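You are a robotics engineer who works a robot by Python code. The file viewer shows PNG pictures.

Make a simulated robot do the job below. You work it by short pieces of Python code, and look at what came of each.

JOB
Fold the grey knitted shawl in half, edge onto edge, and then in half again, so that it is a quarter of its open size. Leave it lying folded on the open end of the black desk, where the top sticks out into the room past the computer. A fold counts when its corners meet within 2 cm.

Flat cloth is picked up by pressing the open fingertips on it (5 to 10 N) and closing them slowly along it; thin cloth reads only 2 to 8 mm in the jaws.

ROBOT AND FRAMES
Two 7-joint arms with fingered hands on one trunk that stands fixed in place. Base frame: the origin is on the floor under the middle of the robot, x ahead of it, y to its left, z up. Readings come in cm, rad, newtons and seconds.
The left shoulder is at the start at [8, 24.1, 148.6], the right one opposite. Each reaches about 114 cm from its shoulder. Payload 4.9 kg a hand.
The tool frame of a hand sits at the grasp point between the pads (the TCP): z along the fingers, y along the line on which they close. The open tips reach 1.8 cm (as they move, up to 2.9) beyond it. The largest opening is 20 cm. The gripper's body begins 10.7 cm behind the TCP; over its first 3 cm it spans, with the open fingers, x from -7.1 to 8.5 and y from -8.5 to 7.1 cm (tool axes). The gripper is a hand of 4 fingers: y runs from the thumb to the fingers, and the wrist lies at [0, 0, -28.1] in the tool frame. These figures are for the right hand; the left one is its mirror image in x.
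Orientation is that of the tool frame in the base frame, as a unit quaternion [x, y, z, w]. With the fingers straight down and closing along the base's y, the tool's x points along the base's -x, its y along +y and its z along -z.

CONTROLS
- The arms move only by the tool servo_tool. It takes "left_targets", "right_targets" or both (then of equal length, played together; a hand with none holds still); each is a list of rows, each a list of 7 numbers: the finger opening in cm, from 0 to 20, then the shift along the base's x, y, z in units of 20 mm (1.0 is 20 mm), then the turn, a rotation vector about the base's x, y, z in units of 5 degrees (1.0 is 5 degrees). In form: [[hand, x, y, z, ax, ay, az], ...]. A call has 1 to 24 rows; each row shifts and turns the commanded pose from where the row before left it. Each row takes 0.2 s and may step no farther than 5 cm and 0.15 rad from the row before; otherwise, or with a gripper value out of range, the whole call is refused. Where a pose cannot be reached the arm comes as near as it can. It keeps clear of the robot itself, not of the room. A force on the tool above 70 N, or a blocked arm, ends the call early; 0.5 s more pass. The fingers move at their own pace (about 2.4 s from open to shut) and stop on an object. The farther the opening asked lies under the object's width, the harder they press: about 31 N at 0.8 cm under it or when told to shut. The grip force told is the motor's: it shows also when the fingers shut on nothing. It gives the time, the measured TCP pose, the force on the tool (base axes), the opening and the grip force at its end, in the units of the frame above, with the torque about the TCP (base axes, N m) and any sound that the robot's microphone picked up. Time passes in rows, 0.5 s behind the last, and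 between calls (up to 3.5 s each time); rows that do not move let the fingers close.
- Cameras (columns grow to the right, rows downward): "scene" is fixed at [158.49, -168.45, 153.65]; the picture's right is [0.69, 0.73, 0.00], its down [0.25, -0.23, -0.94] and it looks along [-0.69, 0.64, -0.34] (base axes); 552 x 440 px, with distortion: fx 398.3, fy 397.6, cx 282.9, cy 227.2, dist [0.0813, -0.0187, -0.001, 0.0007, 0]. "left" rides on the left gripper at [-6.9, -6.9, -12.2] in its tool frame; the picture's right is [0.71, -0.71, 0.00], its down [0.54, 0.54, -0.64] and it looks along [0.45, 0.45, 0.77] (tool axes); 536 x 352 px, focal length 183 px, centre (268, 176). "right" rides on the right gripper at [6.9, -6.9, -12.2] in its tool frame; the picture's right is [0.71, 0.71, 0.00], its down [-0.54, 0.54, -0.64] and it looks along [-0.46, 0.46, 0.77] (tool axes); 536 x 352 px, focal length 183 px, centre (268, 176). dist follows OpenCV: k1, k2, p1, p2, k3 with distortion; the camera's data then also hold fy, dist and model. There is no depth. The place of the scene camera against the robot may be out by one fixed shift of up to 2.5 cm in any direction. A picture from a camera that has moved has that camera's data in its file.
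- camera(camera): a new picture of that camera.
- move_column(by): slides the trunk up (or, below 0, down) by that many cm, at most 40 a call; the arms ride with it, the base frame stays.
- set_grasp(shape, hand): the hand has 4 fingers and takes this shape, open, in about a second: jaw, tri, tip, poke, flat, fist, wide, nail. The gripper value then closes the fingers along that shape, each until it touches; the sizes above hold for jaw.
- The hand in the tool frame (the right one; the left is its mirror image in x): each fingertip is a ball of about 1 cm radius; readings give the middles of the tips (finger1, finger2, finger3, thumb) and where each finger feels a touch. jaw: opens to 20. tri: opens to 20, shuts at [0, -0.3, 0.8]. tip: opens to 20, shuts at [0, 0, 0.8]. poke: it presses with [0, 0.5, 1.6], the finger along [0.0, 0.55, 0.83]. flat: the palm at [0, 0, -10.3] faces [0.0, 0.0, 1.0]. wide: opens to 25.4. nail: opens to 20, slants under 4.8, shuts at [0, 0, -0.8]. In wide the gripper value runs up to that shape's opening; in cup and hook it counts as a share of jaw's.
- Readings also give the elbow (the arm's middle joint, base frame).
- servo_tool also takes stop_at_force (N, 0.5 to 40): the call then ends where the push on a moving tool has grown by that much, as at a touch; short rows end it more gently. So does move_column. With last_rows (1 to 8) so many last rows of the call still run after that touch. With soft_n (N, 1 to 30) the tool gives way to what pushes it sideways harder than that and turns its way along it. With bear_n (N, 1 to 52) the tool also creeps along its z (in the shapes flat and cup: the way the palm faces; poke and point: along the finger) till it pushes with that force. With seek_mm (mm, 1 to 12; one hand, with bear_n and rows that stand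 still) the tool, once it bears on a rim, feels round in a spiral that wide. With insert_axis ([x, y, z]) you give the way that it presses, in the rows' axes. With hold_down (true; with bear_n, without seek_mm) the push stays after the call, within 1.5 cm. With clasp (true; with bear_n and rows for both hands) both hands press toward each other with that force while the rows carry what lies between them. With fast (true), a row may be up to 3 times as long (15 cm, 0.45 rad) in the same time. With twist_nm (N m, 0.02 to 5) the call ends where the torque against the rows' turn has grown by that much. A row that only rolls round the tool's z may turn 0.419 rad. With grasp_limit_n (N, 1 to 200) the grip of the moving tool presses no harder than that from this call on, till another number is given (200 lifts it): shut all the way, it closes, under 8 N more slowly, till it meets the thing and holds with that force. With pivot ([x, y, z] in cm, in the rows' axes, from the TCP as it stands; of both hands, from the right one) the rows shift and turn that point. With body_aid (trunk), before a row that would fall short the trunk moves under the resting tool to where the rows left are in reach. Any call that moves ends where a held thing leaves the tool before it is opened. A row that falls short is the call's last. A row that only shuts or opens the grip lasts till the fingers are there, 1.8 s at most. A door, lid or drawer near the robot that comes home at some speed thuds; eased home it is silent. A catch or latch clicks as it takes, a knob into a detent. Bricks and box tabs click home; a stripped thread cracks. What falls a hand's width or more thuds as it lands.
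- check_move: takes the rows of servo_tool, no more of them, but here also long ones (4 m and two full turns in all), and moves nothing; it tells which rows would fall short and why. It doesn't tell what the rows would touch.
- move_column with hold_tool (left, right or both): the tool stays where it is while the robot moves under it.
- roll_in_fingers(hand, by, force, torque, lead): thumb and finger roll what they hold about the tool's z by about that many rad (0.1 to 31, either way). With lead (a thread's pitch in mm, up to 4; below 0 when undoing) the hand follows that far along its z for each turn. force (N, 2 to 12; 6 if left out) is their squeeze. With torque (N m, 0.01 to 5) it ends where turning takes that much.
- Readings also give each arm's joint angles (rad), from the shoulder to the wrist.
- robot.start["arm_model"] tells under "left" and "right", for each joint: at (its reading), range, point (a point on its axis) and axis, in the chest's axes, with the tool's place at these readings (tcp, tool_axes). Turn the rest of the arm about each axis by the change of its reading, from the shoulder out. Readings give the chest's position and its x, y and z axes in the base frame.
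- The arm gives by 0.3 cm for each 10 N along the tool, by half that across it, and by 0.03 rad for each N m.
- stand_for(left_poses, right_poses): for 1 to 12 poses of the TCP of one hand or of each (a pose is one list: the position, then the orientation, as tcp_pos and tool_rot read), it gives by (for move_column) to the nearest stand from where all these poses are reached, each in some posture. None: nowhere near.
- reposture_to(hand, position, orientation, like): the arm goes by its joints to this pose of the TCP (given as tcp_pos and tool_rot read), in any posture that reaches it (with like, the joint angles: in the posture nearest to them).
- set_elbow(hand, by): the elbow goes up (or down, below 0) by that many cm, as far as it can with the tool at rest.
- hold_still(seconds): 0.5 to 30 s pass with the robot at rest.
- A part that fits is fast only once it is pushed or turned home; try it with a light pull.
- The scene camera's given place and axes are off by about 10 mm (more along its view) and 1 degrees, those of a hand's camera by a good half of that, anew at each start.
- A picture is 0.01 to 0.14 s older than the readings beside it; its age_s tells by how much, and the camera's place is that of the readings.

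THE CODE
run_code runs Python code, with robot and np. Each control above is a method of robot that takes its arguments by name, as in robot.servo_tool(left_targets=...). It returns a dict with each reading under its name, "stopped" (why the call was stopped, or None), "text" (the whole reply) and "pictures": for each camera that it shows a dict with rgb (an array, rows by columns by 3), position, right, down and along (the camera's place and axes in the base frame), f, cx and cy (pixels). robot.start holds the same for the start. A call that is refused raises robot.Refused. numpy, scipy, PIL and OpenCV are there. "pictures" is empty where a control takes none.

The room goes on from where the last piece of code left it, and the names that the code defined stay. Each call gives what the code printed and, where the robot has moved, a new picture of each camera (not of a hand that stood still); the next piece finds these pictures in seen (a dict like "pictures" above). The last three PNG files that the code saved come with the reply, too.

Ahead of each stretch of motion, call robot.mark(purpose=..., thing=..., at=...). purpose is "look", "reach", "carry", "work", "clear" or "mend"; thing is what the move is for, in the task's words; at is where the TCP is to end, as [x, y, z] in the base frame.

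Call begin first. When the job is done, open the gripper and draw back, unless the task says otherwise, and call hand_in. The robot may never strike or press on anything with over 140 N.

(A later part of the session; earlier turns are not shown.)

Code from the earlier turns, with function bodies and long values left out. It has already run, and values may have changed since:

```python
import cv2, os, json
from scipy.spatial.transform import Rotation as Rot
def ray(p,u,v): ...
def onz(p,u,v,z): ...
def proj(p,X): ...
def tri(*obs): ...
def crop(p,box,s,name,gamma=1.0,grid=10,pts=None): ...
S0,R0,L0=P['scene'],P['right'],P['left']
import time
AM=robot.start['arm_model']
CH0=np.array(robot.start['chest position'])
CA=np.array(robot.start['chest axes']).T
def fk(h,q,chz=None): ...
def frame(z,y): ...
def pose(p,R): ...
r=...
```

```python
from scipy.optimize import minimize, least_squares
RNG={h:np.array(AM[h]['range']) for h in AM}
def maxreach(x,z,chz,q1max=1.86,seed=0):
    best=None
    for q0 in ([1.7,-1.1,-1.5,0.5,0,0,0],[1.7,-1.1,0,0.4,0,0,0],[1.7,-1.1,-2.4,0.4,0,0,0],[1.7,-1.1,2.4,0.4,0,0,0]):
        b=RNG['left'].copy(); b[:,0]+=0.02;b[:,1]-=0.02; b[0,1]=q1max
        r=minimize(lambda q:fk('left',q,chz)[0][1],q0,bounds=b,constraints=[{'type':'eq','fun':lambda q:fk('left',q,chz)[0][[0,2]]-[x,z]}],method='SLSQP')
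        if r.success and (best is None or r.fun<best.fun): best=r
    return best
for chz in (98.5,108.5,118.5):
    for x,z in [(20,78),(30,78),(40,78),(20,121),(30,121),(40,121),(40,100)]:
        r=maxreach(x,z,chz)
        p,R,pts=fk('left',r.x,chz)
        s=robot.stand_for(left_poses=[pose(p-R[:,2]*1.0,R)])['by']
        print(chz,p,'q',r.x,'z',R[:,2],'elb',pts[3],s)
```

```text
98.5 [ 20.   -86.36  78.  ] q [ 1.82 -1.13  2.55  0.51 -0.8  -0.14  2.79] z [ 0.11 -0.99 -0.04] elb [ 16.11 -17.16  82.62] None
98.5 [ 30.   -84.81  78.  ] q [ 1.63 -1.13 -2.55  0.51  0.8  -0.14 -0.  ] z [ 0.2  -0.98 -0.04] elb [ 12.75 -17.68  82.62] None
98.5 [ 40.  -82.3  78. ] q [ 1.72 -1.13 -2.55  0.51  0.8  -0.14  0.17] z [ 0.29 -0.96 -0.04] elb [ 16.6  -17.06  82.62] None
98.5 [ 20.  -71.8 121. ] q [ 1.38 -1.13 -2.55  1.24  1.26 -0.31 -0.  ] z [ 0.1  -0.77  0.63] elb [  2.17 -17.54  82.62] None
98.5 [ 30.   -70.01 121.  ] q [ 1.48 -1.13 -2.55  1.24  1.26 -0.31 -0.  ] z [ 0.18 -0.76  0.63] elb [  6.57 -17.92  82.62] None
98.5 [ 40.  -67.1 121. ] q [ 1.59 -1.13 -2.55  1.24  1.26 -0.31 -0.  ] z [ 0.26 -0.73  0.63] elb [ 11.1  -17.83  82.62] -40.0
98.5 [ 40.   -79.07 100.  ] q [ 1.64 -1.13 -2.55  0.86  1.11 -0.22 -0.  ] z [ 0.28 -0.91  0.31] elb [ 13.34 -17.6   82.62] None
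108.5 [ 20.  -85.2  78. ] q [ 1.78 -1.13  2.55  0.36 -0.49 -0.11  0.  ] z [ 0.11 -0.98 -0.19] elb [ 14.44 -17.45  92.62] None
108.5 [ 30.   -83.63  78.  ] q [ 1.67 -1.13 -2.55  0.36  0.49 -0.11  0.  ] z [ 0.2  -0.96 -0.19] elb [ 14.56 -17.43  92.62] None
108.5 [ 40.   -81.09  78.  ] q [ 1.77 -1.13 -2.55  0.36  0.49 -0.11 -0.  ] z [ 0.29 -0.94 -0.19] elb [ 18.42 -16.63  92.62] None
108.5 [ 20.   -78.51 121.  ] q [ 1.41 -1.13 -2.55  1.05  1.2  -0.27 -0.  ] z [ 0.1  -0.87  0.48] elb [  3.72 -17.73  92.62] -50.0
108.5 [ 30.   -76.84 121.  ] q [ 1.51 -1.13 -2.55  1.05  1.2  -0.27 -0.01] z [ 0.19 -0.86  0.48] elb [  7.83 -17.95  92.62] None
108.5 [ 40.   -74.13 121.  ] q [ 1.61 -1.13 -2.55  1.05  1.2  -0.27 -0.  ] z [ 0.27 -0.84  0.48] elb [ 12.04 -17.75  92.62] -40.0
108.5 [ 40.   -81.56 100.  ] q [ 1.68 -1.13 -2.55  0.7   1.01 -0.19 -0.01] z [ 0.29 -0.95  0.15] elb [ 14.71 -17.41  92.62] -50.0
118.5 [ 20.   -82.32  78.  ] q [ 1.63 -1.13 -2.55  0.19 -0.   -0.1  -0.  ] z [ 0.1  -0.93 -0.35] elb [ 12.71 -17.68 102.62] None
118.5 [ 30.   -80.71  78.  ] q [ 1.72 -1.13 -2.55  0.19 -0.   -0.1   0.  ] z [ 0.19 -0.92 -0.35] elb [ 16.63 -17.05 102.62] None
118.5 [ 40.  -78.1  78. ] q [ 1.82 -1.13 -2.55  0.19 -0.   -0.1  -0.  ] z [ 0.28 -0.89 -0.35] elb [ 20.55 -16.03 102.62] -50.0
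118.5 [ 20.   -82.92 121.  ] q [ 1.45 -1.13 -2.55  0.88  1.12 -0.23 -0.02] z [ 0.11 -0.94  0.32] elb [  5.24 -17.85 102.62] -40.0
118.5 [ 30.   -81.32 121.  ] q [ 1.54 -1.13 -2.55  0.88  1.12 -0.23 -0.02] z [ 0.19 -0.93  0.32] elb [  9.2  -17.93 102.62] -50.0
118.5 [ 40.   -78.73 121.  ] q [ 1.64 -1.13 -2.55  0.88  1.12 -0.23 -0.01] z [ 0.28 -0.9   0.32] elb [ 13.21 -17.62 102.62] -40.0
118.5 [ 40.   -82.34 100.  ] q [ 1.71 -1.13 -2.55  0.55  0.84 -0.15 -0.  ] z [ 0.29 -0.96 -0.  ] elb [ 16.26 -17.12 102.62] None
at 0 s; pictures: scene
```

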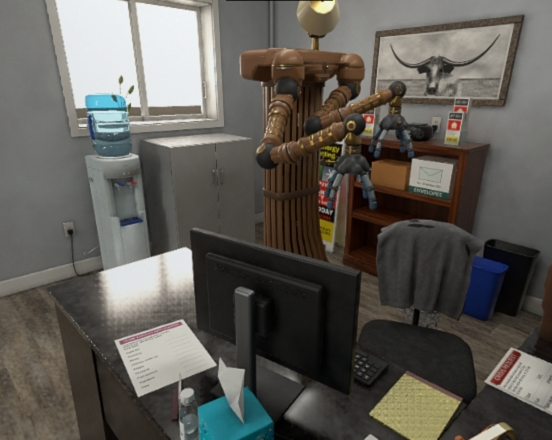

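```python
ST=dict(robot.start)
def cur(h): return np.array(ST[h+'_tcp_pos'],float), Rot.from_quat(ST[h+'_tool_rot']).as_matrix()
def unit(v): v=np.array(v,float); return v/np.linalg.norm(v)
def hframe(h,z,cam):
    # tool frame with fingers along z and the hand camera on the side 'cam'
    z=unit(z); c=np.array(cam,float); c=unit(c-z*(c@z)); s=np.cross(z,c)
    if h=='right': x=(c+s)/2**.5; y=(-c+s)/2**.5
    else: x=(-c+s)/2**.5; y=(-c-s)/2**.5
    return np.stack([x,y,z],1)
def mkrows(p0,R0,wps):
    rows=[]
    for p,R,w in wps:
        p=np.array(p,float)
        rows.append([float(w)]+[float(a) for a in (p-p0)/2]+[float(a) for a in np.degrees(Rot.from_matrix(R@R0.T).as_rotvec())/5])
        p0,R0=p,R
    return rows
rr=unit([.89,.45,0]); ff=np.array([rr[1],-rr[0],0]); Z=np.array([0,0,1.]);X=np.array([1.,0,0]);Y=np.array([0,1.,0])
c=lambda a:np.cos(np.radians(a)); s=lambda a:np.sin(np.radians(a))
def LR(u,v,al,be):
    u=unit(u);v=np.array(v,float);v=unit(v-u*(u@v))
    return hframe('left',u*c(al)+v*s(al),-v*c(al)+u*s(al)),hframe('right',v*c(be)+u*s(be),u*c(be)-v*s(be))
print(np.linalg.det(hframe('left',-Z,X)),hframe('left',-Z,[1,-1,0]),hframe('right',-Z,[-1,-1,0]))
def test(chz,x0,yl,al=(-15,0,10),be=45,show=True):
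    dz=np.array([0,0,148.53-chz]);Lw=[];Rw=[]
    def add(pl,u,v,al,be,Lh=40):
        a,b=LR(u,v,al,be); Lw.append((np.array(pl)+dz,a,0)); Rw.append((np.array(pl)+unit(u)*Lh+dz,b,0))
    add([60,-24,100],-Z,rr,25,40)
    add([56,-27,118],[-.4,-.6,-.7],[.6,.3,-.7],25,40)
    add([48,-40,124],[-.3,-.95,0],-Z,10,40)
    add([30,-60,124],[-.1,-1,0],-Z,0,be)
    add([x0,yl,122],-Y,-Z,al[0],be)
    add([x0+11,yl,111],-Y,-Z,(al[0]+al[1])/2,be)
    add([x0+22,yl,99],-Y,-Z,al[1],be)
    add([x0+11,yl,92],-Y,-Z,(al[2]+al[1])/2,be)
    add([x0,yl,79],-Y,-Z,al[2],be)
    r=robot.check_move(left_targets=mkrows(*cur('left'),Lw),right_targets=mkrows(*cur('right'),Rw))
    print(chz,x0,yl,r['text']); return r
r=test(115,14,-76); print(r.keys())
```

```text
0.9999999999999999 [[-1.  0. -0.]
 [ 0.  1. -0.]
 [ 0. -0. -1.]] [[-1.  0. -0.]
 [ 0.  1. -0.]
 [ 0.  0. -1.]]
115 14 -76 left hand would fall short: row 2, 3, 4, 5, 6, 7, 8, 9 (row 2: joint 2, 6 at its end (1 is at the shoulder); short by 17.8 cm and 0.768 rad; another posture of the arm reaches the last pose; with body_aid the robot looks for a place from which the rows are in reach)
right hand would fall short: row 2, 3, 4, 5, 6, 7, 8, 9 (row 2: the arm would meet the robot's body; short by 0.5 cm and 0.017 rad; another posture of the arm reaches the last pose; with body_aid the robot looks for a place from which the rows are in reach)
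left fingertips at the last pose, as now bent (base frame): [[21.6, -78.0, 120.1], [21.6, -75.3, 104.8], [6.0, -75.3, 104.8], [6.0, -78.0, 120.1]]
right fingertips at the last pose, as now bent (base frame): [[6.3, -121.9, 117.5], [6.3, -111.0, 106.7], [21.7, -111.0, 106.7], [21.7, -122.0, 117.6]]
dict_keys(['stopped', 'text', 'left hand would fall short', 'right hand would fall short', 'left fingertips at the last pose, as now bent (base frame)', 'right fingertips at the last pose, as now bent (base frame)', 'pictures'])
at 0 s; pictures: scene
```

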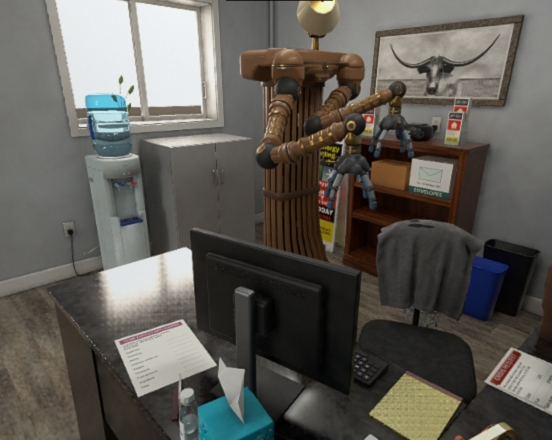

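```python
# fast FK about the zero posture
ZP={}
for h in ('left','right'):
    m=AM[h]; R=np.eye(3); t=np.zeros(3); pts=[];axs=[]
    for i in range(7):
        p=np.array(m['point'][i]); a=unit(m['axis'][i]); pts.append(R@p+t); axs.append(R@a)
        Ri=Rot.from_rotvec(a*(-m['at'][i])).as_matrix(); t=t+R@(p-Ri@p); R=R@Ri
    ZP[h]=(np.array(pts)@CA.T+[CH0[0],CH0[1],0],np.array(axs)@CA.T,CA@(R@np.array(m['tcp'])+t)+[CH0[0],CH0[1],0],CA@R@np.array(m['tool_axes']).T)
    print(h,ZP[h][1])
def rod(a,t):
    K=np.array([[0,-a[2],a[1]],[a[2],0,-a[0]],[-a[1],a[0],0]]); return np.eye(3)+np.sin(t)*K+(1-np.cos(t))*K@K
def fkj(h,q,chz):
    P0,A0,T0,R0_=ZP[h]; R=np.eye(3);t=np.array([0,0,chz]);pts=np.zeros((7,3));ax=np.zeros((7,3))
    for i in range(7):
        pts[i]=R@P0[i]+t; ax[i]=R@A0[i]; Ri=rod(A0[i],q[i]); t=t+R@(P0[i]-Ri@P0[i]); R=R@Ri
    p=R@T0+t
    J=np.vstack([np.cross(ax,p-pts).T,ax.T*20])
    return p,R@R0_,pts,J
def ik(h,p,R,chz,q0,it=60):
    q=np.array(q0,float);lo,hi=RNG[h].T
    for k in range(it):
        pp,RR,pts,J=fkj(h,q,chz); e=np.r_[p-pp,20*Rot.from_matrix(R@RR.T).as_rotvec()]
        if np.linalg.norm(e)<0.02: break
        act=np.ones(7,bool)
        for _ in range(3):
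            Ja=J*act; dq=Ja.T@np.linalg.solve(Ja@Ja.T+np.eye(6)*1.0,e)
            bad=((q<=lo+1e-6)&(dq<0))|((q>=hi-1e-6)&(dq>0))
            if not bad.any(): break
            act&=~bad
        dq*=min(1,0.4/(np.abs(dq).max()+1e-9)); q=np.clip(q+dq,lo,hi)
    return q,np.linalg.norm(e),pts
rng=np.random.default_rng(0)
def sols(h,p,R,chz,n=40):
    out=[]
    for i in range(n):
        q,e,pts=ik(h,np.array(p,float),R,chz,rng.uniform(*RNG[h].T))
        if e<0.05: out.append((q,pts))
    return out
for p,al in [([14,-76,122],-15),([36,-76,99],0),([14,-76,79],10)]:
    a,b=LR(-Y,-Z,al,45)
    so=[x for x in sols('left',p,a,115,80) if x[0][1]>0]
    print(p,len(so))
    for q,pts in sorted(so,key=lambda x:x[0][0])[::2]: print('  ',q,pts[3],'dsh %.1f'%np.linalg.norm(pts[3]-[8,-24.1,115]))
```

```text
left [[ 0. -0.  1.]
 [ 0. -1.  0.]
 [ 0.  0.  1.]
 [ 0. -1.  0.]
 [ 0. -0.  1.]
 [ 0. -1. -0.]
 [ 0. -0.  1.]]
right [[-0.  0. -1.]
 [ 0. -1. -0.]
 [ 0.  0. -1.]
 [ 0. -1. -0.]
 [ 0.  0. -1.]
 [ 0. -1. -0.]
 [-0.  0. -1.]]
[14, -76, 122] 44
   [-1.86  2.09  2.48  1.31  0.09 -0.96 -0.27] [ -1.1  -15.51 134.22] dsh 22.9
   [-1.86  1.05  0.66  1.31 -2.73  0.54 -1.68] [ -0.99 -15.35  95.44] dsh 23.2
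   [-1.83  2.1   2.53  1.31  0.07 -0.96 -0.31] [ -0.09 -15.43 134.83] dsh 23.1
   [-1.82  2.11  2.56  1.31  0.07 -0.96 -0.33] [  0.42 -15.39 135.11] dsh 23.2
   [-1.81  2.11  2.57  1.31  0.06 -0.96 -0.33] [  0.51 -15.38 135.16] dsh 23.2
   [-1.66  0.96  0.3   1.31 -2.83  0.47 -1.28] [  5.7  -14.79  92.6 ] dsh 24.4
   [-1.61  0.95  0.2   1.31 -2.86  0.45 -1.18] [  7.45 -14.65  92.24] dsh 24.7
   [-1.6   0.95  0.2   1.31 -2.86  0.45 -1.17] [  7.53 -14.64  92.22] dsh 24.7
   [-1.6   0.95  0.2   1.31 -2.86  0.45 -1.17] [  7.55 -14.64  92.22] dsh 24.7
   [-1.6   0.95  0.19  1.31 -2.86  0.45 -1.17] [  7.61 -14.63  92.21] dsh 24.7
   [-1.41  0.94 -0.13  1.31  0.13 -0.42  2.37] [ 13.62 -14.14  92.07] dsh 25.6
   [-1.25  0.98 -0.41  1.31 -0.03 -0.41  2.73] [ 18.67 -13.73  93.21] dsh 26.4
   [-1.15  1.02 -0.59  1.31 -0.14 -0.42  2.98] [ 22.08 -13.46  94.73] dsh 26.9
   [-1.15  1.03 -0.61  1.31 -0.15 -0.42  3.  ] [ 22.31 -13.44  94.85] dsh 26.9
   [-1.04  1.11 -0.83  1.31 -0.27 -0.45 -2.97] [ 26.29 -13.11  97.66] dsh 27.5
   [-1.04  1.11 -0.84  1.31 -0.27 -0.45 -2.96] [ 26.37 -13.12  97.75] dsh 27.5
   [-1.03  1.12 -0.85  1.31  2.86  0.45  0.21] [ 26.63 -13.09  97.99] dsh 27.5
   [-1.03  2.01 -2.29  1.31  2.82  0.85  1.85] [ 26.74 -13.21 131.66] dsh 27.3
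   [-0.98  1.95 -2.16  1.31  2.79  0.83  1.74] [ 28.8  -13.04 129.47] dsh 27.6
   [-0.93  1.27 -1.14  1.31 -0.39 -0.52 -2.54] [ 31.01 -12.75 103.49] dsh 28.1
   [-0.89  1.76 -1.85  1.31 -0.42 -0.74 -1.69] [ 32.73 -12.69 122.48] dsh 28.2
   [-0.86  1.61 -1.63  1.31 -0.44 -0.67 -1.92] [ 33.96 -12.56 116.58] dsh 28.4
[36, -76, 99] 45
   [-1.7   1.39  1.66  1.03  0.24 -0.93  0.57] [  6.24 -19.99 106.4 ] dsh 9.7
   [-1.68  1.51  1.89  1.03  0.11 -0.95  0.4 ] [  7.12 -20.67 111.06] dsh 5.3
   [-1.64  1.6   2.06  1.03  0.01 -0.96  0.28] [  8.46 -20.85 114.15] dsh 3.4
   [-1.57  1.01  0.85  1.03 -2.51  0.74 -2.05] [ 10.97 -15.28  93.55] dsh 23.4
   [-1.49  1.77  2.51  1.03 -0.23 -0.93 -0.02] [ 14.   -20.11 120.54] dsh 9.1
   [-1.47  1.78  2.55  1.03 -0.25 -0.93 -0.05] [ 14.62 -19.97 120.96] dsh 9.8
   [-1.29  0.88  0.18  1.03 -2.31  0.55 -1.69] [ 19.08 -11.24  89.55] dsh 30.6
   [-1.2   0.87  0.01  1.03 -2.27  0.5  -1.6 ] [ 21.27 -10.36  89.38] dsh 32.0
   [-1.13  0.87 -0.14  1.03  0.89 -0.45  1.63] [23.22 -9.61 89.49] dsh 33.1
   [-1.07  0.88 -0.27  1.03  0.91 -0.41  1.7 ] [24.82 -9.06 89.76] dsh 33.9
   [-0.96  0.92 -0.52  1.03  0.92 -0.33  1.88] [28.09 -8.03 90.85] dsh 35.3
   [-0.92  1.78 -2.53  1.03 -0.76 -0.63 -0.79] [ 33.11 -12.73 120.78] dsh 28.2
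   [-0.85  0.99 -0.78  1.03  0.86 -0.23  2.15] [31.46 -7.16 92.82] dsh 36.5
   [-0.79  1.05 -0.97  1.03  0.7  -0.17  2.47] [33.77 -6.71 94.85] dsh 37.0
   [-0.77  1.08 -1.04  1.03 -2.57  0.15 -0.48] [34.63 -6.59 95.81] dsh 37.2
   [-0.75  1.11 -1.1   1.03  0.44 -0.13  2.84] [35.27 -6.52 96.6 ] dsh 37.3
   [-0.74  1.12 -1.14  1.03  0.33 -0.13  2.99] [35.69 -6.48 97.19] dsh 37.3
   [-0.74  1.13 -1.15  1.03 -2.86  0.12 -0.09] [35.82 -6.47 97.38] dsh 37.4
   [-0.72  1.16 -1.23  1.03  0.02 -0.12 -2.9 ] [36.57 -6.45 98.56] dsh 37.4
   [-0.71  1.46 -1.79  1.03 -0.92 -0.3  -1.4 ] [ 39.1   -7.8  109.05] dsh 35.6
   [-0.7   1.27 -1.45  1.03  2.5   0.16  1.12] [ 38.26  -6.64 102.4 ] dsh 37.1
   [-0.69  1.29 -1.48  1.03  2.44  0.17  1.2 ] [ 38.46  -6.7  103.03] dsh 37.1
   [-0.69  1.34 -1.58  1.03 -0.81 -0.21 -1.73] [ 38.86  -6.95 104.84] dsh 36.7
[14, -76, 79] 40
   [-1.85  1.51  2.38  1.02  0.17 -0.75 -0.1 ] [ -1.49 -19.47 109.31] dsh 12.0
   [-1.84  0.77  0.74  1.02 -2.67  0.42 -1.77] [ 1.82 -8.7  84.92] dsh 34.4
   [-1.79  1.56  2.53  1.02  0.11 -0.77 -0.23] [  0.78 -20.11 111.24] dsh 9.1
   [-1.74  0.72  0.51  1.02 -2.71  0.38 -1.56] [ 4.5  -7.97 83.72] dsh 35.4
   [-1.6   0.68  0.22  1.02  0.35 -0.34  1.86] [ 8.01 -7.31 82.87] dsh 36.2
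   [-1.57  0.68  0.15  1.02  0.33 -0.33  1.93] [ 8.77 -7.21 82.79] dsh 36.4
   [-1.51  0.68  0.05  1.02  0.29 -0.32  2.04] [10.   -7.08 82.7 ] dsh 36.6
   [-1.5   0.68  0.03  1.02 -2.86  0.32 -1.08] [10.26 -7.05 82.7 ] dsh 36.6
   [-1.5   0.68  0.02  1.02 -2.86  0.32 -1.08] [10.31 -7.05 82.7 ] dsh 36.6
   [-1.4   0.68 -0.17  1.02  0.18 -0.3   2.28] [12.62 -6.91 82.81] dsh 36.8
   [-1.21  0.73 -0.56  1.02 -0.04 -0.29  2.77] [17.32 -7.   83.94] dsh 36.7
   [-1.19  0.74 -0.6   1.02 -0.07 -0.29  2.82] [17.81 -7.04 84.13] dsh 36.6
   [-1.15  0.76 -0.71  1.02 -0.13 -0.3   2.96] [19.1  -7.19 84.72] dsh 36.4
   [-1.14  0.77 -0.73  1.02 -0.15 -0.3   3.  ] [19.42 -7.24 84.89] dsh 36.3
   [-1.14  0.77 -0.73  1.02 -0.15 -0.3   3.  ] [19.42 -7.24 84.89] dsh 36.4
   [-1.06  0.83 -0.94  1.02  2.86  0.32  0.15] [21.94 -7.72 86.5 ] dsh 35.7
   [-1.06  0.83 -0.94  1.02  2.86  0.32  0.15] [21.96 -7.73 86.52] dsh 35.7
   [-1.05  0.84 -0.97  1.02  2.85  0.32  0.19] [22.3  -7.81 86.78] dsh 35.6
   [-0.95  1.06 -1.48  1.02  2.66  0.42  0.86] [ 27.36 -10.27  93.47] dsh 32.1
   [-0.95  1.15 -1.65  1.02  2.65  0.47  1.06] [ 28.24 -11.47  96.44] dsh 30.2
at 0 s; pictures: none, as the robot has not moved
```

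```python
def test2(chz,x0,yl,al=(-12,3,18),be=45,pre=True,Lh=40):
    dz=np.array([0,0,ST['chest position'][2]-chz]);Lw=[];Rw=[]
    def add(pl,u,v,al,be):
        a,b=LR(u,v,al,be); Lw.append((np.array(pl)+dz,a,0)); Rw.append((np.array(pl)+unit(u)*Lh+dz,b,0))
    if pre:
        Lw.append((np.array([55,25,95.]),hframe('left',[.5,0,-.85],[0,-1,0]),0)); Rw.append((*cur('right'),0))
    add([58,-25,102],-Z,rr,35,40)
    add([60,-30,118],[-.3,-.7,-.65],[.6,.3,-.7],25,40)
    add([50,-45,124],[-.3,-.95,0],-Z,10,40)
    add([30,-62,124],[-.1,-1,0],-Z,0,be)
    add([x0,yl,122],-Y,-Z,al[0],be)
    add([x0+22,yl,99],-Y,-Z,al[1],be)
    add([x0,yl,79],-Y,-Z,al[2],be)
    r=robot.check_move(left_targets=mkrows(*cur('left'),Lw),right_targets=mkrows(*cur('right'),Rw))
    print(chz,x0,yl,'\n'.join(l for l in r['text'].split('\n') if 'fingertips' not in l)); return r
try: r=test2(117,14,-78)
except robot.Refused as e: print(e)
```

```text
117 14 -78 left hand would fall short: row 3, 4, 5, 6, 7, 8 (row 3: joint 2, 6 at its end (1 is at the shoulder); short by 13.5 cm and 0.838 rad; another posture of the arm reaches the last pose; with body_aid the robot looks for a place from which the rows are in reach)
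right hand would fall short: row 6, 7, 8 (row 6: joint 1, 7 at its end (1 is at the shoulder); short by 19.0 cm and 0.105 rad; another posture of the arm reaches the last pose; with body_aid the robot looks for a place from which the rows are in reach)
at 0 s; pictures: scene
```

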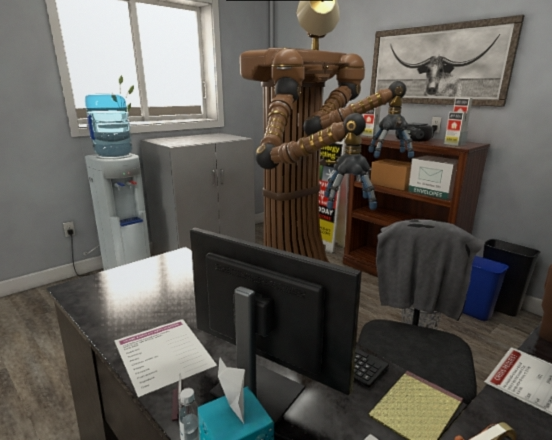

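```python
def margin(h,q): return np.min(np.minimum(q-RNG[h][:,0],RNG[h][:,1]-q))
def iknull(h,p,R,chz,q0,steps=3,gain=0.15):
    q,e,pts=ik(h,p,R,chz,q0)
    lo,hi=RNG[h].T; mid=(lo+hi)/2; half=(hi-lo)/2
    for k in range(steps):
        J=fkj(h,q,chz)[3]; n=np.linalg.svd(J)[2][-1]
        u=(q-mid)/half; g=u**5/half
        q,e,pts=ik(h,p,R,chz,np.clip(q-np.clip(gain*6*(n@g),-.1,.1)*n,lo,hi))
    return q,e,pts
def interp(wps,n=6):
    out=[wps[0]]
    for (p0,R0,*_),(p1,R1,*_) in zip(wps[:-1],wps[1:]):
        rv=Rot.from_matrix(R1@R0.T).as_rotvec()
        for k in range(1,n+1): out.append((np.array(p0)+(np.array(p1)-p0)*k/n,Rot.from_rotvec(rv*k/n).as_matrix()@R0))
    return out
def track(h,wps,chz,q0,n=6,show=True):
    q=np.array(q0);res=[]
    for i,(p,R,*_) in enumerate(interp(wps,n)):
        q,e,pts=iknull(h,np.array(p,float),R,chz,q)
        res.append((q,e,pts))
        if show and i%n==0: print('  ',np.array(p),q,'e %.1f'%e,'elb',pts[3])
    return res
def plan(x0=14,yl=-80,al=(-12,3,18),be=45,Lh=40):
    Lw=[];Rw=[]
    def add(pl,u,v,al,be):
        a,b=LR(u,v,al,be); Lw.append((np.array(pl,float),a)); Rw.append((np.array(pl)+unit(u)*Lh,b))
    add([58,-25,102],-Z,rr,35,40)
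    add([60,-30,118],[-.3,-.7,-.65],[.6,.3,-.7],25,40)
    add([50,-45,124],[-.3,-.95,0],-Z,10,40)
    add([30,-62,124],[-.1,-1,0],-Z,0,be)
    add([x0,yl,122],-Y,-Z,al[0],be)
    add([x0+22,yl,99],-Y,-Z,al[1],be)
    add([x0,yl,79],-Y,-Z,al[2],be)
    return Lw,Rw
Lw,Rw=plan()
Rz=lambda a:Rot.from_euler('z',a,degrees=True).as_matrix()
for roll in (0,90,180,270):
    print('right roll',roll)
    w=[(cur('right')[0]-[0,0,31.5],cur('right')[1])]+[(p,R@Rz(roll)) for p,R in Rw]
    track('right',w,117,ST['right_joint angles'])
```

```text
right roll 0
   [ 65.91 -45.68  78.24] [ 1.14  1.04 -1.29  1.71  1.06 -1.89 -1.17] e 0.0 elb [ 27.91 -58.18  95.53]
   [ 58. -25.  62.] [ 1.72  0.94 -2.26  2.12  0.37 -0.61 -0.38] e 0.0 elb [  6.11 -58.8   88.52]
   [ 48.01 -57.97  92.03] [ 1.81  1.77 -1.65  2.3   1.36 -1.2  -1.09] e 0.0 elb [  1.56 -67.71 125.76]
   [ 37.95 -83.14 124.  ] [ 1.79  1.98 -1.28  1.74  1.33 -1.95 -2.2 ] e 0.0 elb [  3.04 -64.55 135.96]
   [  26.02 -101.8   124.  ] [ 1.87  1.56 -0.92  1.56  0.73 -1.88 -2.97] e 0.0 elb [ -1.93 -67.89 118.86]
   [  14. -120.  122.] [ 1.87  2.16 -2.13  1.03  1.69 -0.86 -3.  ] e 3.3 elb [  0.16 -61.78 140.21]
   [  36. -120.   99.] [ 1.64  1.71 -1.82  0.9   1.17 -0.98 -2.88] e 0.0 elb [  9.09 -68.74 122.09]
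   [  14. -120.   79.] [ 1.87  1.68 -2.32  1.06  1.16 -0.49 -2.63] e 0.0 elb [ -2.15 -67.82 119.22]
right roll 90
   [ 65.91 -45.68  78.24] [ 1.14  1.04 -1.29  1.71  1.06 -1.89 -1.17] e 0.0 elb [ 27.91 -58.18  95.53]
   [ 58. -25.  62.] [ 1.75  0.91 -2.25  2.12  0.4  -0.62  1.12] e 0.0 elb [  5.14 -57.79  87.42]
   [ 48.01 -57.97  92.03] [ 1.81  1.76 -1.64  2.3   1.35 -1.21  0.48] e 0.0 elb [  1.5  -67.79 125.33]
   [ 37.95 -83.14 124.  ] [ 1.79  1.97 -1.28  1.74  1.32 -1.96 -0.63] e 0.0 elb [  3.09 -64.69 135.67]
   [  26.02 -101.8   124.  ] [ 1.83  1.51 -0.86  1.56  0.67 -1.92 -1.45] e 0.0 elb [ -0.62 -68.21 117.19]
   [  14. -120.  122.] [ 1.59  1.44 -0.22  0.95  0.15 -1.59 -2.19] e 0.0 elb [  7.93 -69.   115.14]
   [  36. -120.   99.] [ 1.24  1.16 -0.05  0.9  -0.22 -1.32 -2.02] e 0.0 elb [ 22.11 -64.41 103.02]
   [  14. -120.   79.] [ 1.39  0.84  0.21  1.06 -0.16 -1.1  -2.37] e 0.0 elb [ 13.72 -59.61  90.08]
right roll 180
   [ 65.91 -45.68  78.24] [ 1.14  1.04 -1.29  1.71  1.06 -1.89 -1.17] e 0.0 elb [ 27.91 -58.18  95.53]
   [ 58. -25.  62.] [ 1.21  1.4  -2.49  2.12 -0.38 -0.61 -2.24] e 0.0 elb [ 25.52 -64.04 106.19]
   [ 48.01 -57.97  92.03] [ 1.72  2.16 -2.23  2.48  0.21 -0.6  -3.  ] e 9.7 elb [  5.37 -62.67 139.92]
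   [ 37.95 -83.14 124.  ] [ 1.8   2.01 -1.31  1.74 -1.78  1.92 -2.19] e 0.0 elb [  2.82 -64.02 136.99]
   [  26.02 -101.8   124.  ] [ 1.87  1.55 -0.92  1.56 -2.41  1.89 -2.97] e 0.0 elb [ -1.92 -67.9  118.81]
   [  14. -120.  122.] [ 1.87  2.16 -2.13  1.03 -1.45  0.86 -3.  ] e 3.3 elb [  0.16 -61.78 140.21]
   [  36. -120.   99.] [ 1.63  1.74 -1.9   0.9  -1.91  0.94 -2.86] e 0.0 elb [  9.45 -68.57 123.34]
   [  14. -120.   79.] [ 1.86  1.69 -2.35  1.06 -1.96  0.47 -2.61] e 0.0 elb [ -1.79 -67.89 119.62]
right roll 270
   [ 65.91 -45.68  78.24] [ 1.14  1.04 -1.29  1.71  1.06 -1.89 -1.17] e 0.0 elb [ 27.91 -58.18  95.53]
   [ 58. -25.  62.] [ 1.53  1.12 -2.32  2.12  0.1  -0.54 -1.48] e 0.0 elb [ 12.6  -63.09  95.15]
   [ 48.01 -57.97  92.03] [ 1.78  1.98 -1.77  2.3   1.42 -0.98 -2.62] e 0.0 elb [  3.31 -65.41 134.08]
   [ 37.95 -83.14 124.  ] [ 1.83  2.16 -1.49  2.02  1.28 -1.76 -3.  ] e 12.0 elb [  2.49 -60.84 142.29]
   [  26.02 -101.8   124.  ] [ 1.87  2.16 -1.98  1.84  0.69 -1.4  -3.  ] e 17.2 elb [  0.53 -61.57 140.67]
   [  14. -120.  122.] [ 1.87  2.16 -2.16  0.91 -1.15  0.86 -1.78] e 0.5 elb [  0.07 -61.82 140.11]
   [  36. -120.   99.] [ 1.64  1.68 -1.76  0.9  -2.02  1.   -1.32] e 0.0 elb [  8.87 -68.84 121.19]
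   [  14. -120.   79.] [ 1.87  1.68 -2.32  1.06 -1.98  0.49 -1.06] e 0.0 elb [ -2.18 -67.82 119.21]
at 0 s; pictures: none, as the robot has not moved
```

```python
for roll in (0,90,180,270):
    w=[(np.array([64,-21,92.]),LR(-Z,rr,35,40)[0]@Rz(roll))]+[(p,R@Rz(roll)) for p,R in Lw]
    so=[x for x in sols('left',*w[0],117,40) if x[0][1]>0 and x[0][2]<0]
    for sg in (-1,1):
        ss=[x for x in so if np.sign(x[0][5])==sg]
        if not ss: continue
        q0=max(ss,key=lambda x:margin('left',x[0]))[0]
        print('left roll',roll,sg)
        track('left',w,117,q0)
```

```text
left roll 0 -1
   [ 64. -21.  92.] [-0.21  1.84 -1.92  1.56  1.35 -1.59  1.44] e 0.0 elb [ 49.76  11.29 127.51]
   [ 58. -25. 102.] [-0.27  1.88 -1.73  1.56  1.41 -1.8   1.44] e 0.0 elb [ 48.16   8.68 129.96]
   [ 60. -30. 118.] [-0.01  1.7  -1.13  1.42  1.69 -1.52  1.48] e 0.0 elb [ 52.12  19.96 124.34]
   [ 50. -45. 124.] [-0.16  1.23 -0.85  1.56  1.68 -0.94  1.92] e 0.0 elb [ 50.06  14.12 104.79]
   [ 30. -62. 124.] [-0.74  0.99 -0.62  1.68  0.68 -0.84  2.44] e 0.0 elb [35.52 -4.12 95.42]
   [ 14. -80. 122.] [-1.45  1.01 -0.09  1.14  0.17 -0.37  2.29] e 0.0 elb [ 12.58 -15.83  96.88]
   [ 36. -80.  99.] [-1.06  1.02 -0.43  0.78  1.11 -0.31  1.63] e 0.0 elb [ 26.08 -11.84  96.96]
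   [ 14. -80.  79.] [-1.46  0.85 -0.1   0.76  0.21 -0.35  2.22] e 0.0 elb [ 11.73 -11.97  90.46]
left roll 0 1
   [ 64. -21.  92.] [-0.18  1.77 -1.83  1.56 -1.87  1.67 -1.72] e 0.0 elb [ 50.61  12.09 124.65]
   [ 58. -25. 102.] [-0.27  1.9  -1.76  1.56 -1.71  1.78 -1.7 ] e 0.0 elb [ 47.84   8.6  130.84]
   [ 60. -30. 118.] [ 0.01  1.73 -1.17  1.42 -1.42  1.49 -1.67] e 0.0 elb [ 51.96  20.5  125.52]
   [ 50. -45. 124.] [-0.1   1.31 -0.97  1.56 -1.36  0.84 -1.24] e 0.0 elb [ 51.21  16.24 107.57]
   [ 30. -62. 124.] [-0.52  1.19 -0.99  1.68 -2.47  0.65 -0.36] e 0.0 elb [ 43.05  -0.04 102.59]
   [ 14. -80. 122.] [-1.59  1.02  0.18  1.14 -2.86  0.4  -1.18] e 0.0 elb [  8.14 -16.18  97.07]
   [ 36. -80.  99.] [-1.07  1.02 -0.39  0.78 -2.04  0.32 -1.53] e 0.0 elb [ 25.72 -11.94  96.82]
   [ 14. -80.  79.] [-1.63  0.87  0.37  0.75 -2.86  0.38 -1.37] e 0.3 elb [  7.46 -12.51  90.94]
left roll 90 -1
   [ 64. -21.  92.] [-0.21  1.84 -1.92  1.56  1.36 -1.59 -0.13] e 0.0 elb [ 49.74  11.27 127.57]
   [ 58. -25. 102.] [-0.27  1.88 -1.74  1.56  1.41 -1.8  -0.13] e 0.0 elb [ 48.15   8.67 129.99]
   [ 60. -30. 118.] [-0.01  1.7  -1.13  1.42  1.69 -1.52 -0.09] e 0.0 elb [ 52.13  19.95 124.31]
   [ 50. -45. 124.] [-0.17  1.23 -0.84  1.56  1.67 -0.95  0.36] e 0.0 elb [ 49.93  13.89 104.53]
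   [ 30. -62. 124.] [-0.56  1.14 -0.9   1.68  0.69 -0.69  1.12] e 0.0 elb [ 41.44  -0.98 100.51]
   [ 14. -80. 122.] [-1.19  1.09 -0.6   1.14 -0.12 -0.37  1.42] e 0.0 elb [ 20.98 -15.2   99.48]
   [ 36. -80.  99.] [-0.86  1.23 -1.25  0.78  0.56 -0.03  1.33] e 0.0 elb [ 32.97 -10.69 103.37]
   [ 14. -80.  79.] [-1.21  0.94 -0.82  0.76  0.09 -0.31  1.36] e 0.0 elb [ 18.46 -12.39  92.95]
left roll 90 1
   [ 64. -21.  92.] [-0.15  1.57 -1.61  1.56 -2.09  1.87  2.9 ] e 0.0 elb [ 51.57  13.15 116.68]
   [ 58. -25. 102.] [-0.27  1.84 -1.69  1.56 -1.77  1.84  3.  ] e 0.0 elb [ 48.64   8.77 128.52]
   [ 60. -30. 118.] [-0.25  1.4  -0.65  1.42 -1.92  1.93  3.  ] e 0.0 elb [ 50.7   10.81 112.73]
   [ 50. -45. 124.] [-1.25  1.24  0.86  1.56 -2.63  1.94  3.  ] e 0.0 elb [ 24.59 -15.87 104.87]
   [ 30. -62. 124.] [-1.78  1.15  0.93  1.68 -2.86  1.34  3.  ] e 0.2 elb [  2.55 -17.52 100.92]
   [ 14. -80. 122.] [-1.87  1.15  0.78  1.14 -2.72  0.51  2.88] e 0.0 elb [ -1.5  -16.99 101.44]
   [ 36. -80.  99.] [-1.46  1.07  0.7   0.78 -2.46  0.61  2.67] e 0.0 elb [ 15.16 -16.16  98.34]
   [ 14. -80.  79.] [-1.76  0.93  0.77  0.75 -2.86  0.41  3.  ] e 0.3 elb [  3.94 -13.41  92.58]
left roll 180 -1
   [ 64. -21.  92.] [-0.19  1.78 -1.85  1.56  1.29 -1.66 -1.72] e 0.0 elb [ 50.5   11.97 125.09]
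   [ 58. -25. 102.] [-0.27  1.88 -1.74  1.56  1.41 -1.8  -1.7 ] e 0.0 elb [ 48.13   8.66 130.06]
   [ 60. -30. 118.] [-0.01  1.69 -1.13  1.42  1.68 -1.52 -1.66] e 0.0 elb [ 52.13  19.92 124.26]
   [ 50. -45. 124.] [-0.17  1.22 -0.84  1.56  1.66 -0.95 -1.22] e 0.0 elb [ 49.89  13.82 104.46]
   [ 30. -62. 124.] [-0.56  1.14 -0.91  1.68  0.69 -0.69 -0.45] e 0.0 elb [ 41.48  -0.96 100.56]
   [ 14. -80. 122.] [-1.18  1.1  -0.62  1.14 -0.13 -0.37 -0.11] e 0.0 elb [ 21.39 -15.17  99.72]
   [ 36. -80.  99.] [-0.85  1.23 -1.26  0.78  0.47 -0.03 -0.14] e 0.0 elb [ 33.02 -10.7  103.48]
   [ 14. -80.  79.] [-1.19  0.97 -0.92  0.76  0.07 -0.31 -0.1 ] e 0.0 elb [ 19.29 -12.58  93.62]
left roll 180 1
   [ 64. -21.  92.] [-0.18  1.73 -1.8   1.56 -1.9   1.71  1.41] e 0.0 elb [ 50.9   12.36 123.36]
   [ 58. -25. 102.] [-0.27  1.9  -1.76  1.56 -1.71  1.78  1.44] e 0.0 elb [ 47.87   8.6  130.75]
   [ 60. -30. 118.] [ 0.01  1.73 -1.17  1.42 -1.41  1.48  1.47] e 0.0 elb [ 51.94  20.54 125.63]
   [ 50. -45. 124.] [-0.09  1.32 -1.    1.56 -1.33  0.82  1.9 ] e 0.0 elb [ 51.43  16.7  108.26]
   [ 30. -62. 124.] [-0.68  1.03 -0.7   1.68 -2.45  0.8   2.5 ] e 0.0 elb [37.24 -3.24 96.6 ]
   [ 14. -80. 122.] [-1.61  1.02  0.22  1.14 -2.85  0.41  1.92] e 0.0 elb [  7.48 -16.24  97.18]
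   [ 36. -80.  99.] [-1.13  1.   -0.24  0.78 -2.1   0.37  1.54] e 0.0 elb [ 24.19 -12.41  96.39]
   [ 14. -80.  79.] [-1.63  0.87  0.37  0.75 -2.86  0.38  1.77] e 0.3 elb [  7.46 -12.51  90.94]
left roll 270 -1
   [ 64. -21.  92.] [-0.15  1.54 -1.58  1.56  1.02 -1.9   2.89] e 0.0 elb [ 51.55  13.18 115.57]
   [ 58. -25. 102.] [-0.26  1.83 -1.68  1.56  1.36 -1.85  3.  ] e 0.0 elb [ 48.74   8.78 128.17]
   [ 60. -30. 118.] [-0.24  1.4  -0.65  1.42  1.22 -1.92  3.  ] e 0.0 elb [ 50.7   10.81 112.74]
   [ 50. -45. 124.] [-1.27  1.26  0.9   1.56  0.47 -1.96  2.97] e 0.0 elb [ 23.94 -16.4  105.77]
   [ 30. -62. 124.] [-1.87  1.27  1.1   1.68  0.17 -1.37  2.85] e 0.0 elb [ -1.04 -18.47 105.75]
   [ 14. -80. 122.] [-1.87  1.15  0.78  1.14  0.42 -0.51  2.88] e 0.0 elb [ -1.5  -16.99 101.44]
   [ 36. -80.  99.] [-1.54  1.16  1.03  0.78  0.52 -0.68  2.5 ] e 0.0 elb [ 12.67 -17.66 101.04]
   [ 14. -80.  79.] [-1.87  1.08  1.29  0.76  0.17 -0.45  2.61] e 0.0 elb [  0.12 -15.32  96.91]
left roll 270 1
   [ 64. -21.  92.] [-0.19  1.78 -1.85  1.56 -1.85  1.66 -0.15] e 0.0 elb [ 50.46  11.93 125.22]
   [ 58. -25. 102.] [-0.27  1.9  -1.76  1.56 -1.71  1.78 -0.13] e 0.0 elb [ 47.86   8.59 130.78]
   [ 60. -30. 118.] [ 0.01  1.73 -1.17  1.42 -1.41  1.48 -0.1 ] e 0.0 elb [ 51.95  20.52 125.59]
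   [ 50. -45. 124.] [-0.1   1.31 -0.97  1.56 -1.35  0.83  0.33] e 0.0 elb [ 51.26  16.34 107.73]
   [ 30. -62. 124.] [-0.52  1.19 -0.98  1.68 -2.47  0.65  1.21] e 0.0 elb [ 43.    -0.07 102.51]
   [ 14. -80. 122.] [-1.59  1.02  0.18  1.14 -2.86  0.4   0.39] e 0.0 elb [  8.1  -16.19  97.07]
   [ 36. -80.  99.] [-1.09  1.02 -0.36  0.78 -2.06  0.33  0.02] e 0.0 elb [ 25.37 -12.04  96.71]
   [ 14. -80.  79.] [-1.63  0.87  0.37  0.75 -2.86  0.38  0.2 ] e 0.3 elb [  7.47 -12.51  90.94]
at 0 s; pictures: none, as the robot has not moved
```

```python
qL0=np.array(ST['left_joint angles'])
def sweep(h,q0,q1,chz,n=21):
    P_=np.array([fkj(h,q0+(q1-q0)*t,chz)[0] for t in np.linspace(0,1,n)])
    a,b=P_[0],P_[-1]; t=np.clip((P_-a)@(b-a)/((b-a)@(b-a)),0,1)
    return np.linalg.norm(P_-a-t[:,None]*(b-a),axis=1).max(), min(a[2],b[2])-P_[:,2].min(), P_
for roll in (0,90,180):
  for p in ([55,-25,108],[54,-22,116]):
    R=LR(-Z,rr,35,40)[0]@Rz(roll)
    so=[x for x in sols('left',p,R,148.53,60) if x[0][1]>0]
    res=sorted([(sweep('left',qL0,q,148.53)[:2],q,pts[3]) for q,pts in so],key=lambda x:x[0][0])
    print(roll,p)
    for x in res[:2]+[x for x in res if x[1][5]<0 and x[1][2]<0][:2]: print('   ',np.array(x[0]),x[1],x[2])
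```

```text
0 [55, -25, 108]
    [20.57  3.86] [-1.01  0.57 -0.06  1.55  2.5   1.99 -2.71] [ 22.58   0.57 113.15]
    [24.42 10.73] [-1.34  0.61  0.43  1.55  2.25  1.85 -2.87] [ 16.15  -3.41 113.96]
    [30.89 22.84] [-0.28  1.18 -1.54  1.54  0.69 -1.97  1.39] [ 46.72   8.77 131.67]
    [31.09 23.26] [-0.28  1.24 -1.61  1.55  0.77 -1.93  1.44] [ 47.56   8.53 134.  ]
0 [54, -22, 116]
    [28.22 19.1 ] [-0.21  1.39 -1.61  1.71 -2.19  1.99 -1.62] [ 50.16  10.84 140.45]
    [28.7  19.26] [-0.21  1.44 -1.65  1.71 -2.15  1.95 -1.6 ] [ 50.4   10.68 142.15]
    [36.  32.2] [-0.35  1.87 -2.11  1.71  1.43 -1.49  1.72] [ 47.42   5.74 159.86]
    [43.57 36.94] [-0.53  2.07 -2.43  1.71  1.65 -1.21  1.73] [ 41.75   1.06 167.23]
90 [55, -25, 108]
    [21.94  6.82] [-1.15  0.58  0.15  1.55  2.39  1.94  1.93] [ 19.9   -1.02 113.24]
    [26.98 17.81] [-0.28  1.15 -1.5   1.55 -2.5   1.99  2.93] [ 46.25   8.84 130.58]
    [30.79 22.5 ] [-0.28  1.13 -1.48  1.54  0.61 -2.01 -0.24] [ 45.83   8.88 129.69]
    [30.85 22.72] [-0.28  1.16 -1.52  1.54  0.66 -1.98 -0.2 ] [ 46.43   8.82 130.98]
90 [54, -22, 116]
    [23.96 14.28] [-1.3   0.63  0.36  1.71  2.21  2.    1.7 ] [ 17.39  -3.99 114.75]
    [24.14 14.5 ] [-1.31  0.63  0.37  1.71  2.2   2.    1.7 ] [ 17.15  -4.15 114.81]
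    [30.78 27.14] [-0.21  1.38 -1.6   1.71  0.93 -2.   -0.06] [ 50.08  10.87 140.01]
    [30.83 27.23] [-0.21  1.4  -1.62  1.71  0.95 -1.99 -0.05] [ 50.18  10.83 140.6 ]
180 [55, -25, 108]
    [20.31  3.17] [-0.97  0.57 -0.1   1.54  2.52  2.    0.45] [ 23.22   0.91 113.19]
    [20.98  4.82] [-1.05  0.57  0.01  1.55  2.46  1.98  0.41] [ 21.71   0.06 113.14]
    [30.95 22.96] [-0.28  1.2  -1.56  1.54  0.71 -1.96 -1.74] [ 46.97   8.71 132.33]
    [32.21 24.83] [-0.3   1.42 -1.8   1.54  0.99 -1.78 -1.57] [ 48.91   7.16 140.91]
180 [54, -22, 116]
    [24.05 14.38] [-1.3   0.63  0.37  1.71  2.21  2.    0.13] [ 17.28  -4.07 114.78]
    [24.9  15.35] [-1.35  0.65  0.44  1.71  2.17  1.97  0.11] [ 16.2   -4.77 115.09]
    [30.82 27.21] [-0.21  1.39 -1.61  1.71  0.95 -1.99 -1.62] [ 50.15  10.83 140.46]
    [30.88 27.32] [-0.21  1.41 -1.63  1.71  0.97 -1.97 -1.61] [ 50.27  10.77 141.21]
at 0 s; pictures: none, as the robot has not moved
```

```python
HIST=[]
def upd(r,show=True):
    for k,v in r.items():
        if k not in ('pictures','text'): ST[k]=v
    if show:
        print('t',r.get('t'),'stopped',r.get('stopped'),'chest',ST['chest position'])
        for h in ('left','right'):
            if h+'_tcp_pos' in r: print(' ',h,r[h+'_tcp_pos'],'F',r[h+'_ft_force'],'w',r[h+'_gripper_width'],'g',r[h+'_finger_force'],'q',r[h+'_joint angles'],'elb',r[h+'_elbow'])
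        ex=[k for k in r if k not in robot.start]
        for k in ex: print('  ',k,':',r[k])
    return r
RL=LR(-Z,rr,35,40)[0]
tgt=[52,-25,111]
robot.mark(purpose='reach',thing='grey knitted shawl, near end of its fold on the chair back',at=tgt)
try:
    r=upd(robot.reposture_to(hand='left',position=tgt,orientation=pose(tgt,RL)[3:],like=[-0.25,1.4,-1.7,1.65,0.95,-1.9,1.5]))
except robot.Refused as e: print('refused',e)
```

```text
refused it found no way there; nothing moved
at 0 s; pictures: scene
```

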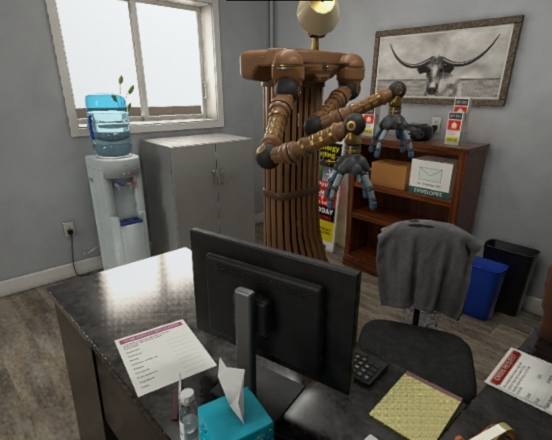

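```python
pre=np.array([55,-25,104.])
def sweep2(q1,n=15):
    out=[fkj('left',qL0+(q1-qL0)*t,148.53) for t in np.linspace(0,1,n)]
    P_=np.array([o[0] for o in out]); a,b=P_[0],P_[-1]; t=np.clip((P_-a)@(b-a)/((b-a)@(b-a)),0,1)
    dev=np.linalg.norm(P_-a-t[:,None]*(b-a),axis=1).max(); sink=min(a[2],b[2])-P_[:,2].min()
    tips=np.concatenate([o[0]+np.array([[11,0,.8],[0,11,.8],[-11,0,.8],[0,-11,.8]])@o[1].T for o in out])
    # clearance to the chair back as a box
    loc=np.stack([(tips-[83,-15,0])@rr,(tips-[83,-15,0])@ff,tips[:,2]],1)
    d=np.linalg.norm(np.maximum(np.abs(loc-[0,0,50])-[21,8,49],0),axis=1).min()
    return dev,sink,d,P_,out[-1][1]
def cost(q,Rt):
    dev,sink,d,P_,R=sweep2(q)
    L=np.linalg.norm(np.diff(P_,axis=0),axis=1).sum()+np.linalg.norm(P_[-1]-pre)
    return L+25*Rot.from_matrix(R@Rt.T).magnitude()+5*max(dev-17,0)**2+5*max(sink-3,0)**2+5*max(8-d,0)**2
for roll in (0,90):
  for q0 in ([0.3,0.7,-1.3,1.6,0.8,-1.8,1.2],[-0.5,0.6,-.5,1.5,0,-1.8,0.],[1.0,0.5,-1.8,2,0.5,-1.8,1.]):
    b=RNG['left'].copy();b[:,0]+=.1;b[:,1]-=.1;b[1,0]=0.45;b[5,1]=-0.3
    r=minimize(cost,q0,args=(RL@Rz(roll),),bounds=b,method='SLSQP',options={'maxiter':60})
    dev,sink,d,P_,R=sweep2(r.x)
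    print(roll,'%.1f'%r.fun,r.x,'dev %.1f sink %.1f d %.1f'%(dev,sink,d),P_[-1],R[:,2],'ang %.2f'%Rot.from_matrix(R@(RL@Rz(roll)).T).magnitude())
```

```text
0 50.2 [ 0.86  0.45 -1.94  2.37 -0.28 -1.91  0.64] dev 1.8 sink 0.0 d 13.9 [ 49.46   0.01 105.75] [ 0.67  0.03 -0.74] ang 0.29
0 50.2 [ 0.86  0.45 -1.94  2.37 -0.28 -1.91  0.64] dev 1.8 sink 0.0 d 13.9 [ 49.47   0.01 105.75] [ 0.67  0.03 -0.74] ang 0.29
0 50.2 [ 0.86  0.45 -1.94  2.37 -0.28 -1.91  0.64] dev 1.8 sink 0.0 d 13.9 [ 49.46   0.01 105.75] [ 0.67  0.03 -0.74] ang 0.29
90 50.2 [ 0.86  0.45 -1.94  2.37 -0.28 -1.91 -0.93] dev 1.8 sink 0.0 d 13.5 [ 49.46   0.02 105.75] [ 0.67  0.03 -0.74] ang 0.29
90 50.2 [ 0.86  0.45 -1.94  2.37 -0.28 -1.91 -0.93] dev 1.8 sink 0.0 d 13.5 [ 49.46   0.02 105.75] [ 0.67  0.03 -0.74] ang 0.29
90 50.2 [ 0.86  0.45 -1.94  2.37 -0.28 -1.91 -0.93] dev 1.8 sink 0.0 d 13.5 [ 49.46   0.02 105.75] [ 0.67  0.03 -0.74] ang 0.29
at 0 s; pictures: none, as the robot has not moved
```

```python
b=RNG['left'].copy();b[:,0]+=.1;b[:,1]-=.1;b[1,0]=0.7;b[5,1]=-0.3
r=minimize(cost,[0.86,0.7,-1.94,2.37,-0.28,-1.91,0.64],args=(RL,),bounds=b,method='SLSQP',options={'maxiter':80})
dev,sink,d,P_,R=sweep2(r.x); qT=r.x
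print(qT,'dev %.1f sink %.1f d %.1f'%(dev,sink,d),P_[-1],R[:,2],'ang %.2f'%Rot.from_matrix(R@RL.T).magnitude())
if dev<10 and d>8:
    robot.mark(purpose='reach',thing='grey knitted shawl, near end of its fold on the chair back',at=[float(a) for a in P_[-1]])
    try:
        r=upd(robot.reposture_to(hand='left',position=[float(a) for a in P_[-1]],orientation=pose(P_[-1],R)[3:],like=[float(a) for a in qT]))
    except robot.Refused as e: print('refused',e)
```

```text
[ 0.75  0.7  -1.95  2.39 -0.04 -1.91  0.93] dev 1.6 sink 0.2 d 13.7 [ 49.27   0.63 105.43] [ 0.65 -0.01 -0.76] ang 0.31
t 7.8 stopped None chest [0.65, -0.23, 148.6]
  left [49.21, 0.63, 105.42] F [-0.5, -1.0, -0.8] w 20.02 g 0.1 q [0.77, 0.677, -1.962, 2.403, -0.066, -1.913, 0.906] elb [30.06, 39.91, 112.82]
  right [65.89, -45.65, 109.72] F [0.1, -0.5, -0.2] w 20.0 g 0.0 q [1.089, 0.909, -1.124, 1.724, 0.909, -2.016, -1.246] elb [28.14, -54.67, 122.44]
at 8 s; pictures: scene, left
```

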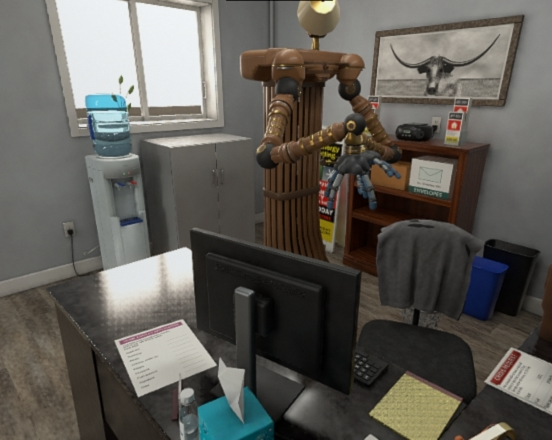

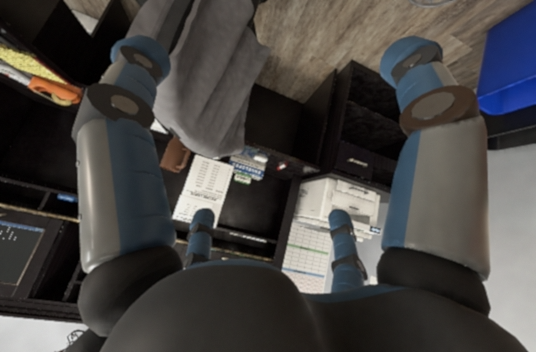

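```python
L1=seen['left']; S1=seen['scene']
crop(L1,(130,0,290,170),6,'a.png',0.7)
def plan(x0=14,yl=-80,al=(-12,3,18),be=45,Lh=40,rl=70,dxr=0):
    Lw=[];Rw=[]
    def add(pl,u,v,al,be,rol=0):
        a,b=LR(u,v,al,be); Lw.append((np.array(pl,float),a@Rz(rol),0)); Rw.append((np.array(pl)+unit(u)*Lh,b@Rz(90),0))
    add([58,-25,102],-Z,rr,35,40)
    add([60,-30,118],[-.3,-.7,-.65],[.6,.3,-.7],25,40)
    add([50,-45,124],[-.3,-.95,0],-Z,10,40)
    add([30,-62,124],[-.1,-1,0],-Z,0,be)
    u=[dxr,-Lh,0]
    add([x0,yl,122],u,-Z,al[0],be)
    add([x0+22,yl,99],u,-Z,al[1],be)
    add([x0,yl,80],u,-Z,al[2],be,rl)
    return Lw,Rw
def dry(Lw,Rw,chz=None):
    dz=np.array([0,0,0 if chz is None else ST['chest position'][2]-chz]); kw={}
    if Lw: kw['left_targets']=mkrows(*cur('left'),[(p+dz,R,w) for p,R,w in Lw])
    if Rw: kw['right_targets']=mkrows(*cur('right'),[(p+dz,R,w) for p,R,w in Rw])
    try: r=robot.check_move(**kw)
    except robot.Refused as e: print('refused',e); return
    print('\n'.join(l[:230] for l in r['text'].split('\n') if 'fingertips' not in l))
for chz in (117,123):
    print(chz); t0=time.time(); dry(*plan(),chz); print(time.time()-t0)
```

```text
117
left hand would fall short: row 5, 7 (row 5: the arm would meet the other arm; short by 3.9 cm and 0.035 rad; another posture of the arm reaches the last pose; with body_aid the robot looks for a place from which the rows are in r
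3.8057432174682617
123
left hand would fall short: row 5, 7 (row 5: the arm would meet the other arm; short by 2.6 cm and 0.017 rad; another posture of the arm reaches the last pose; with body_aid the robot looks for a place from which the rows are in r
4.886286973953247
at 8 s; pictures: scene, a.png
```

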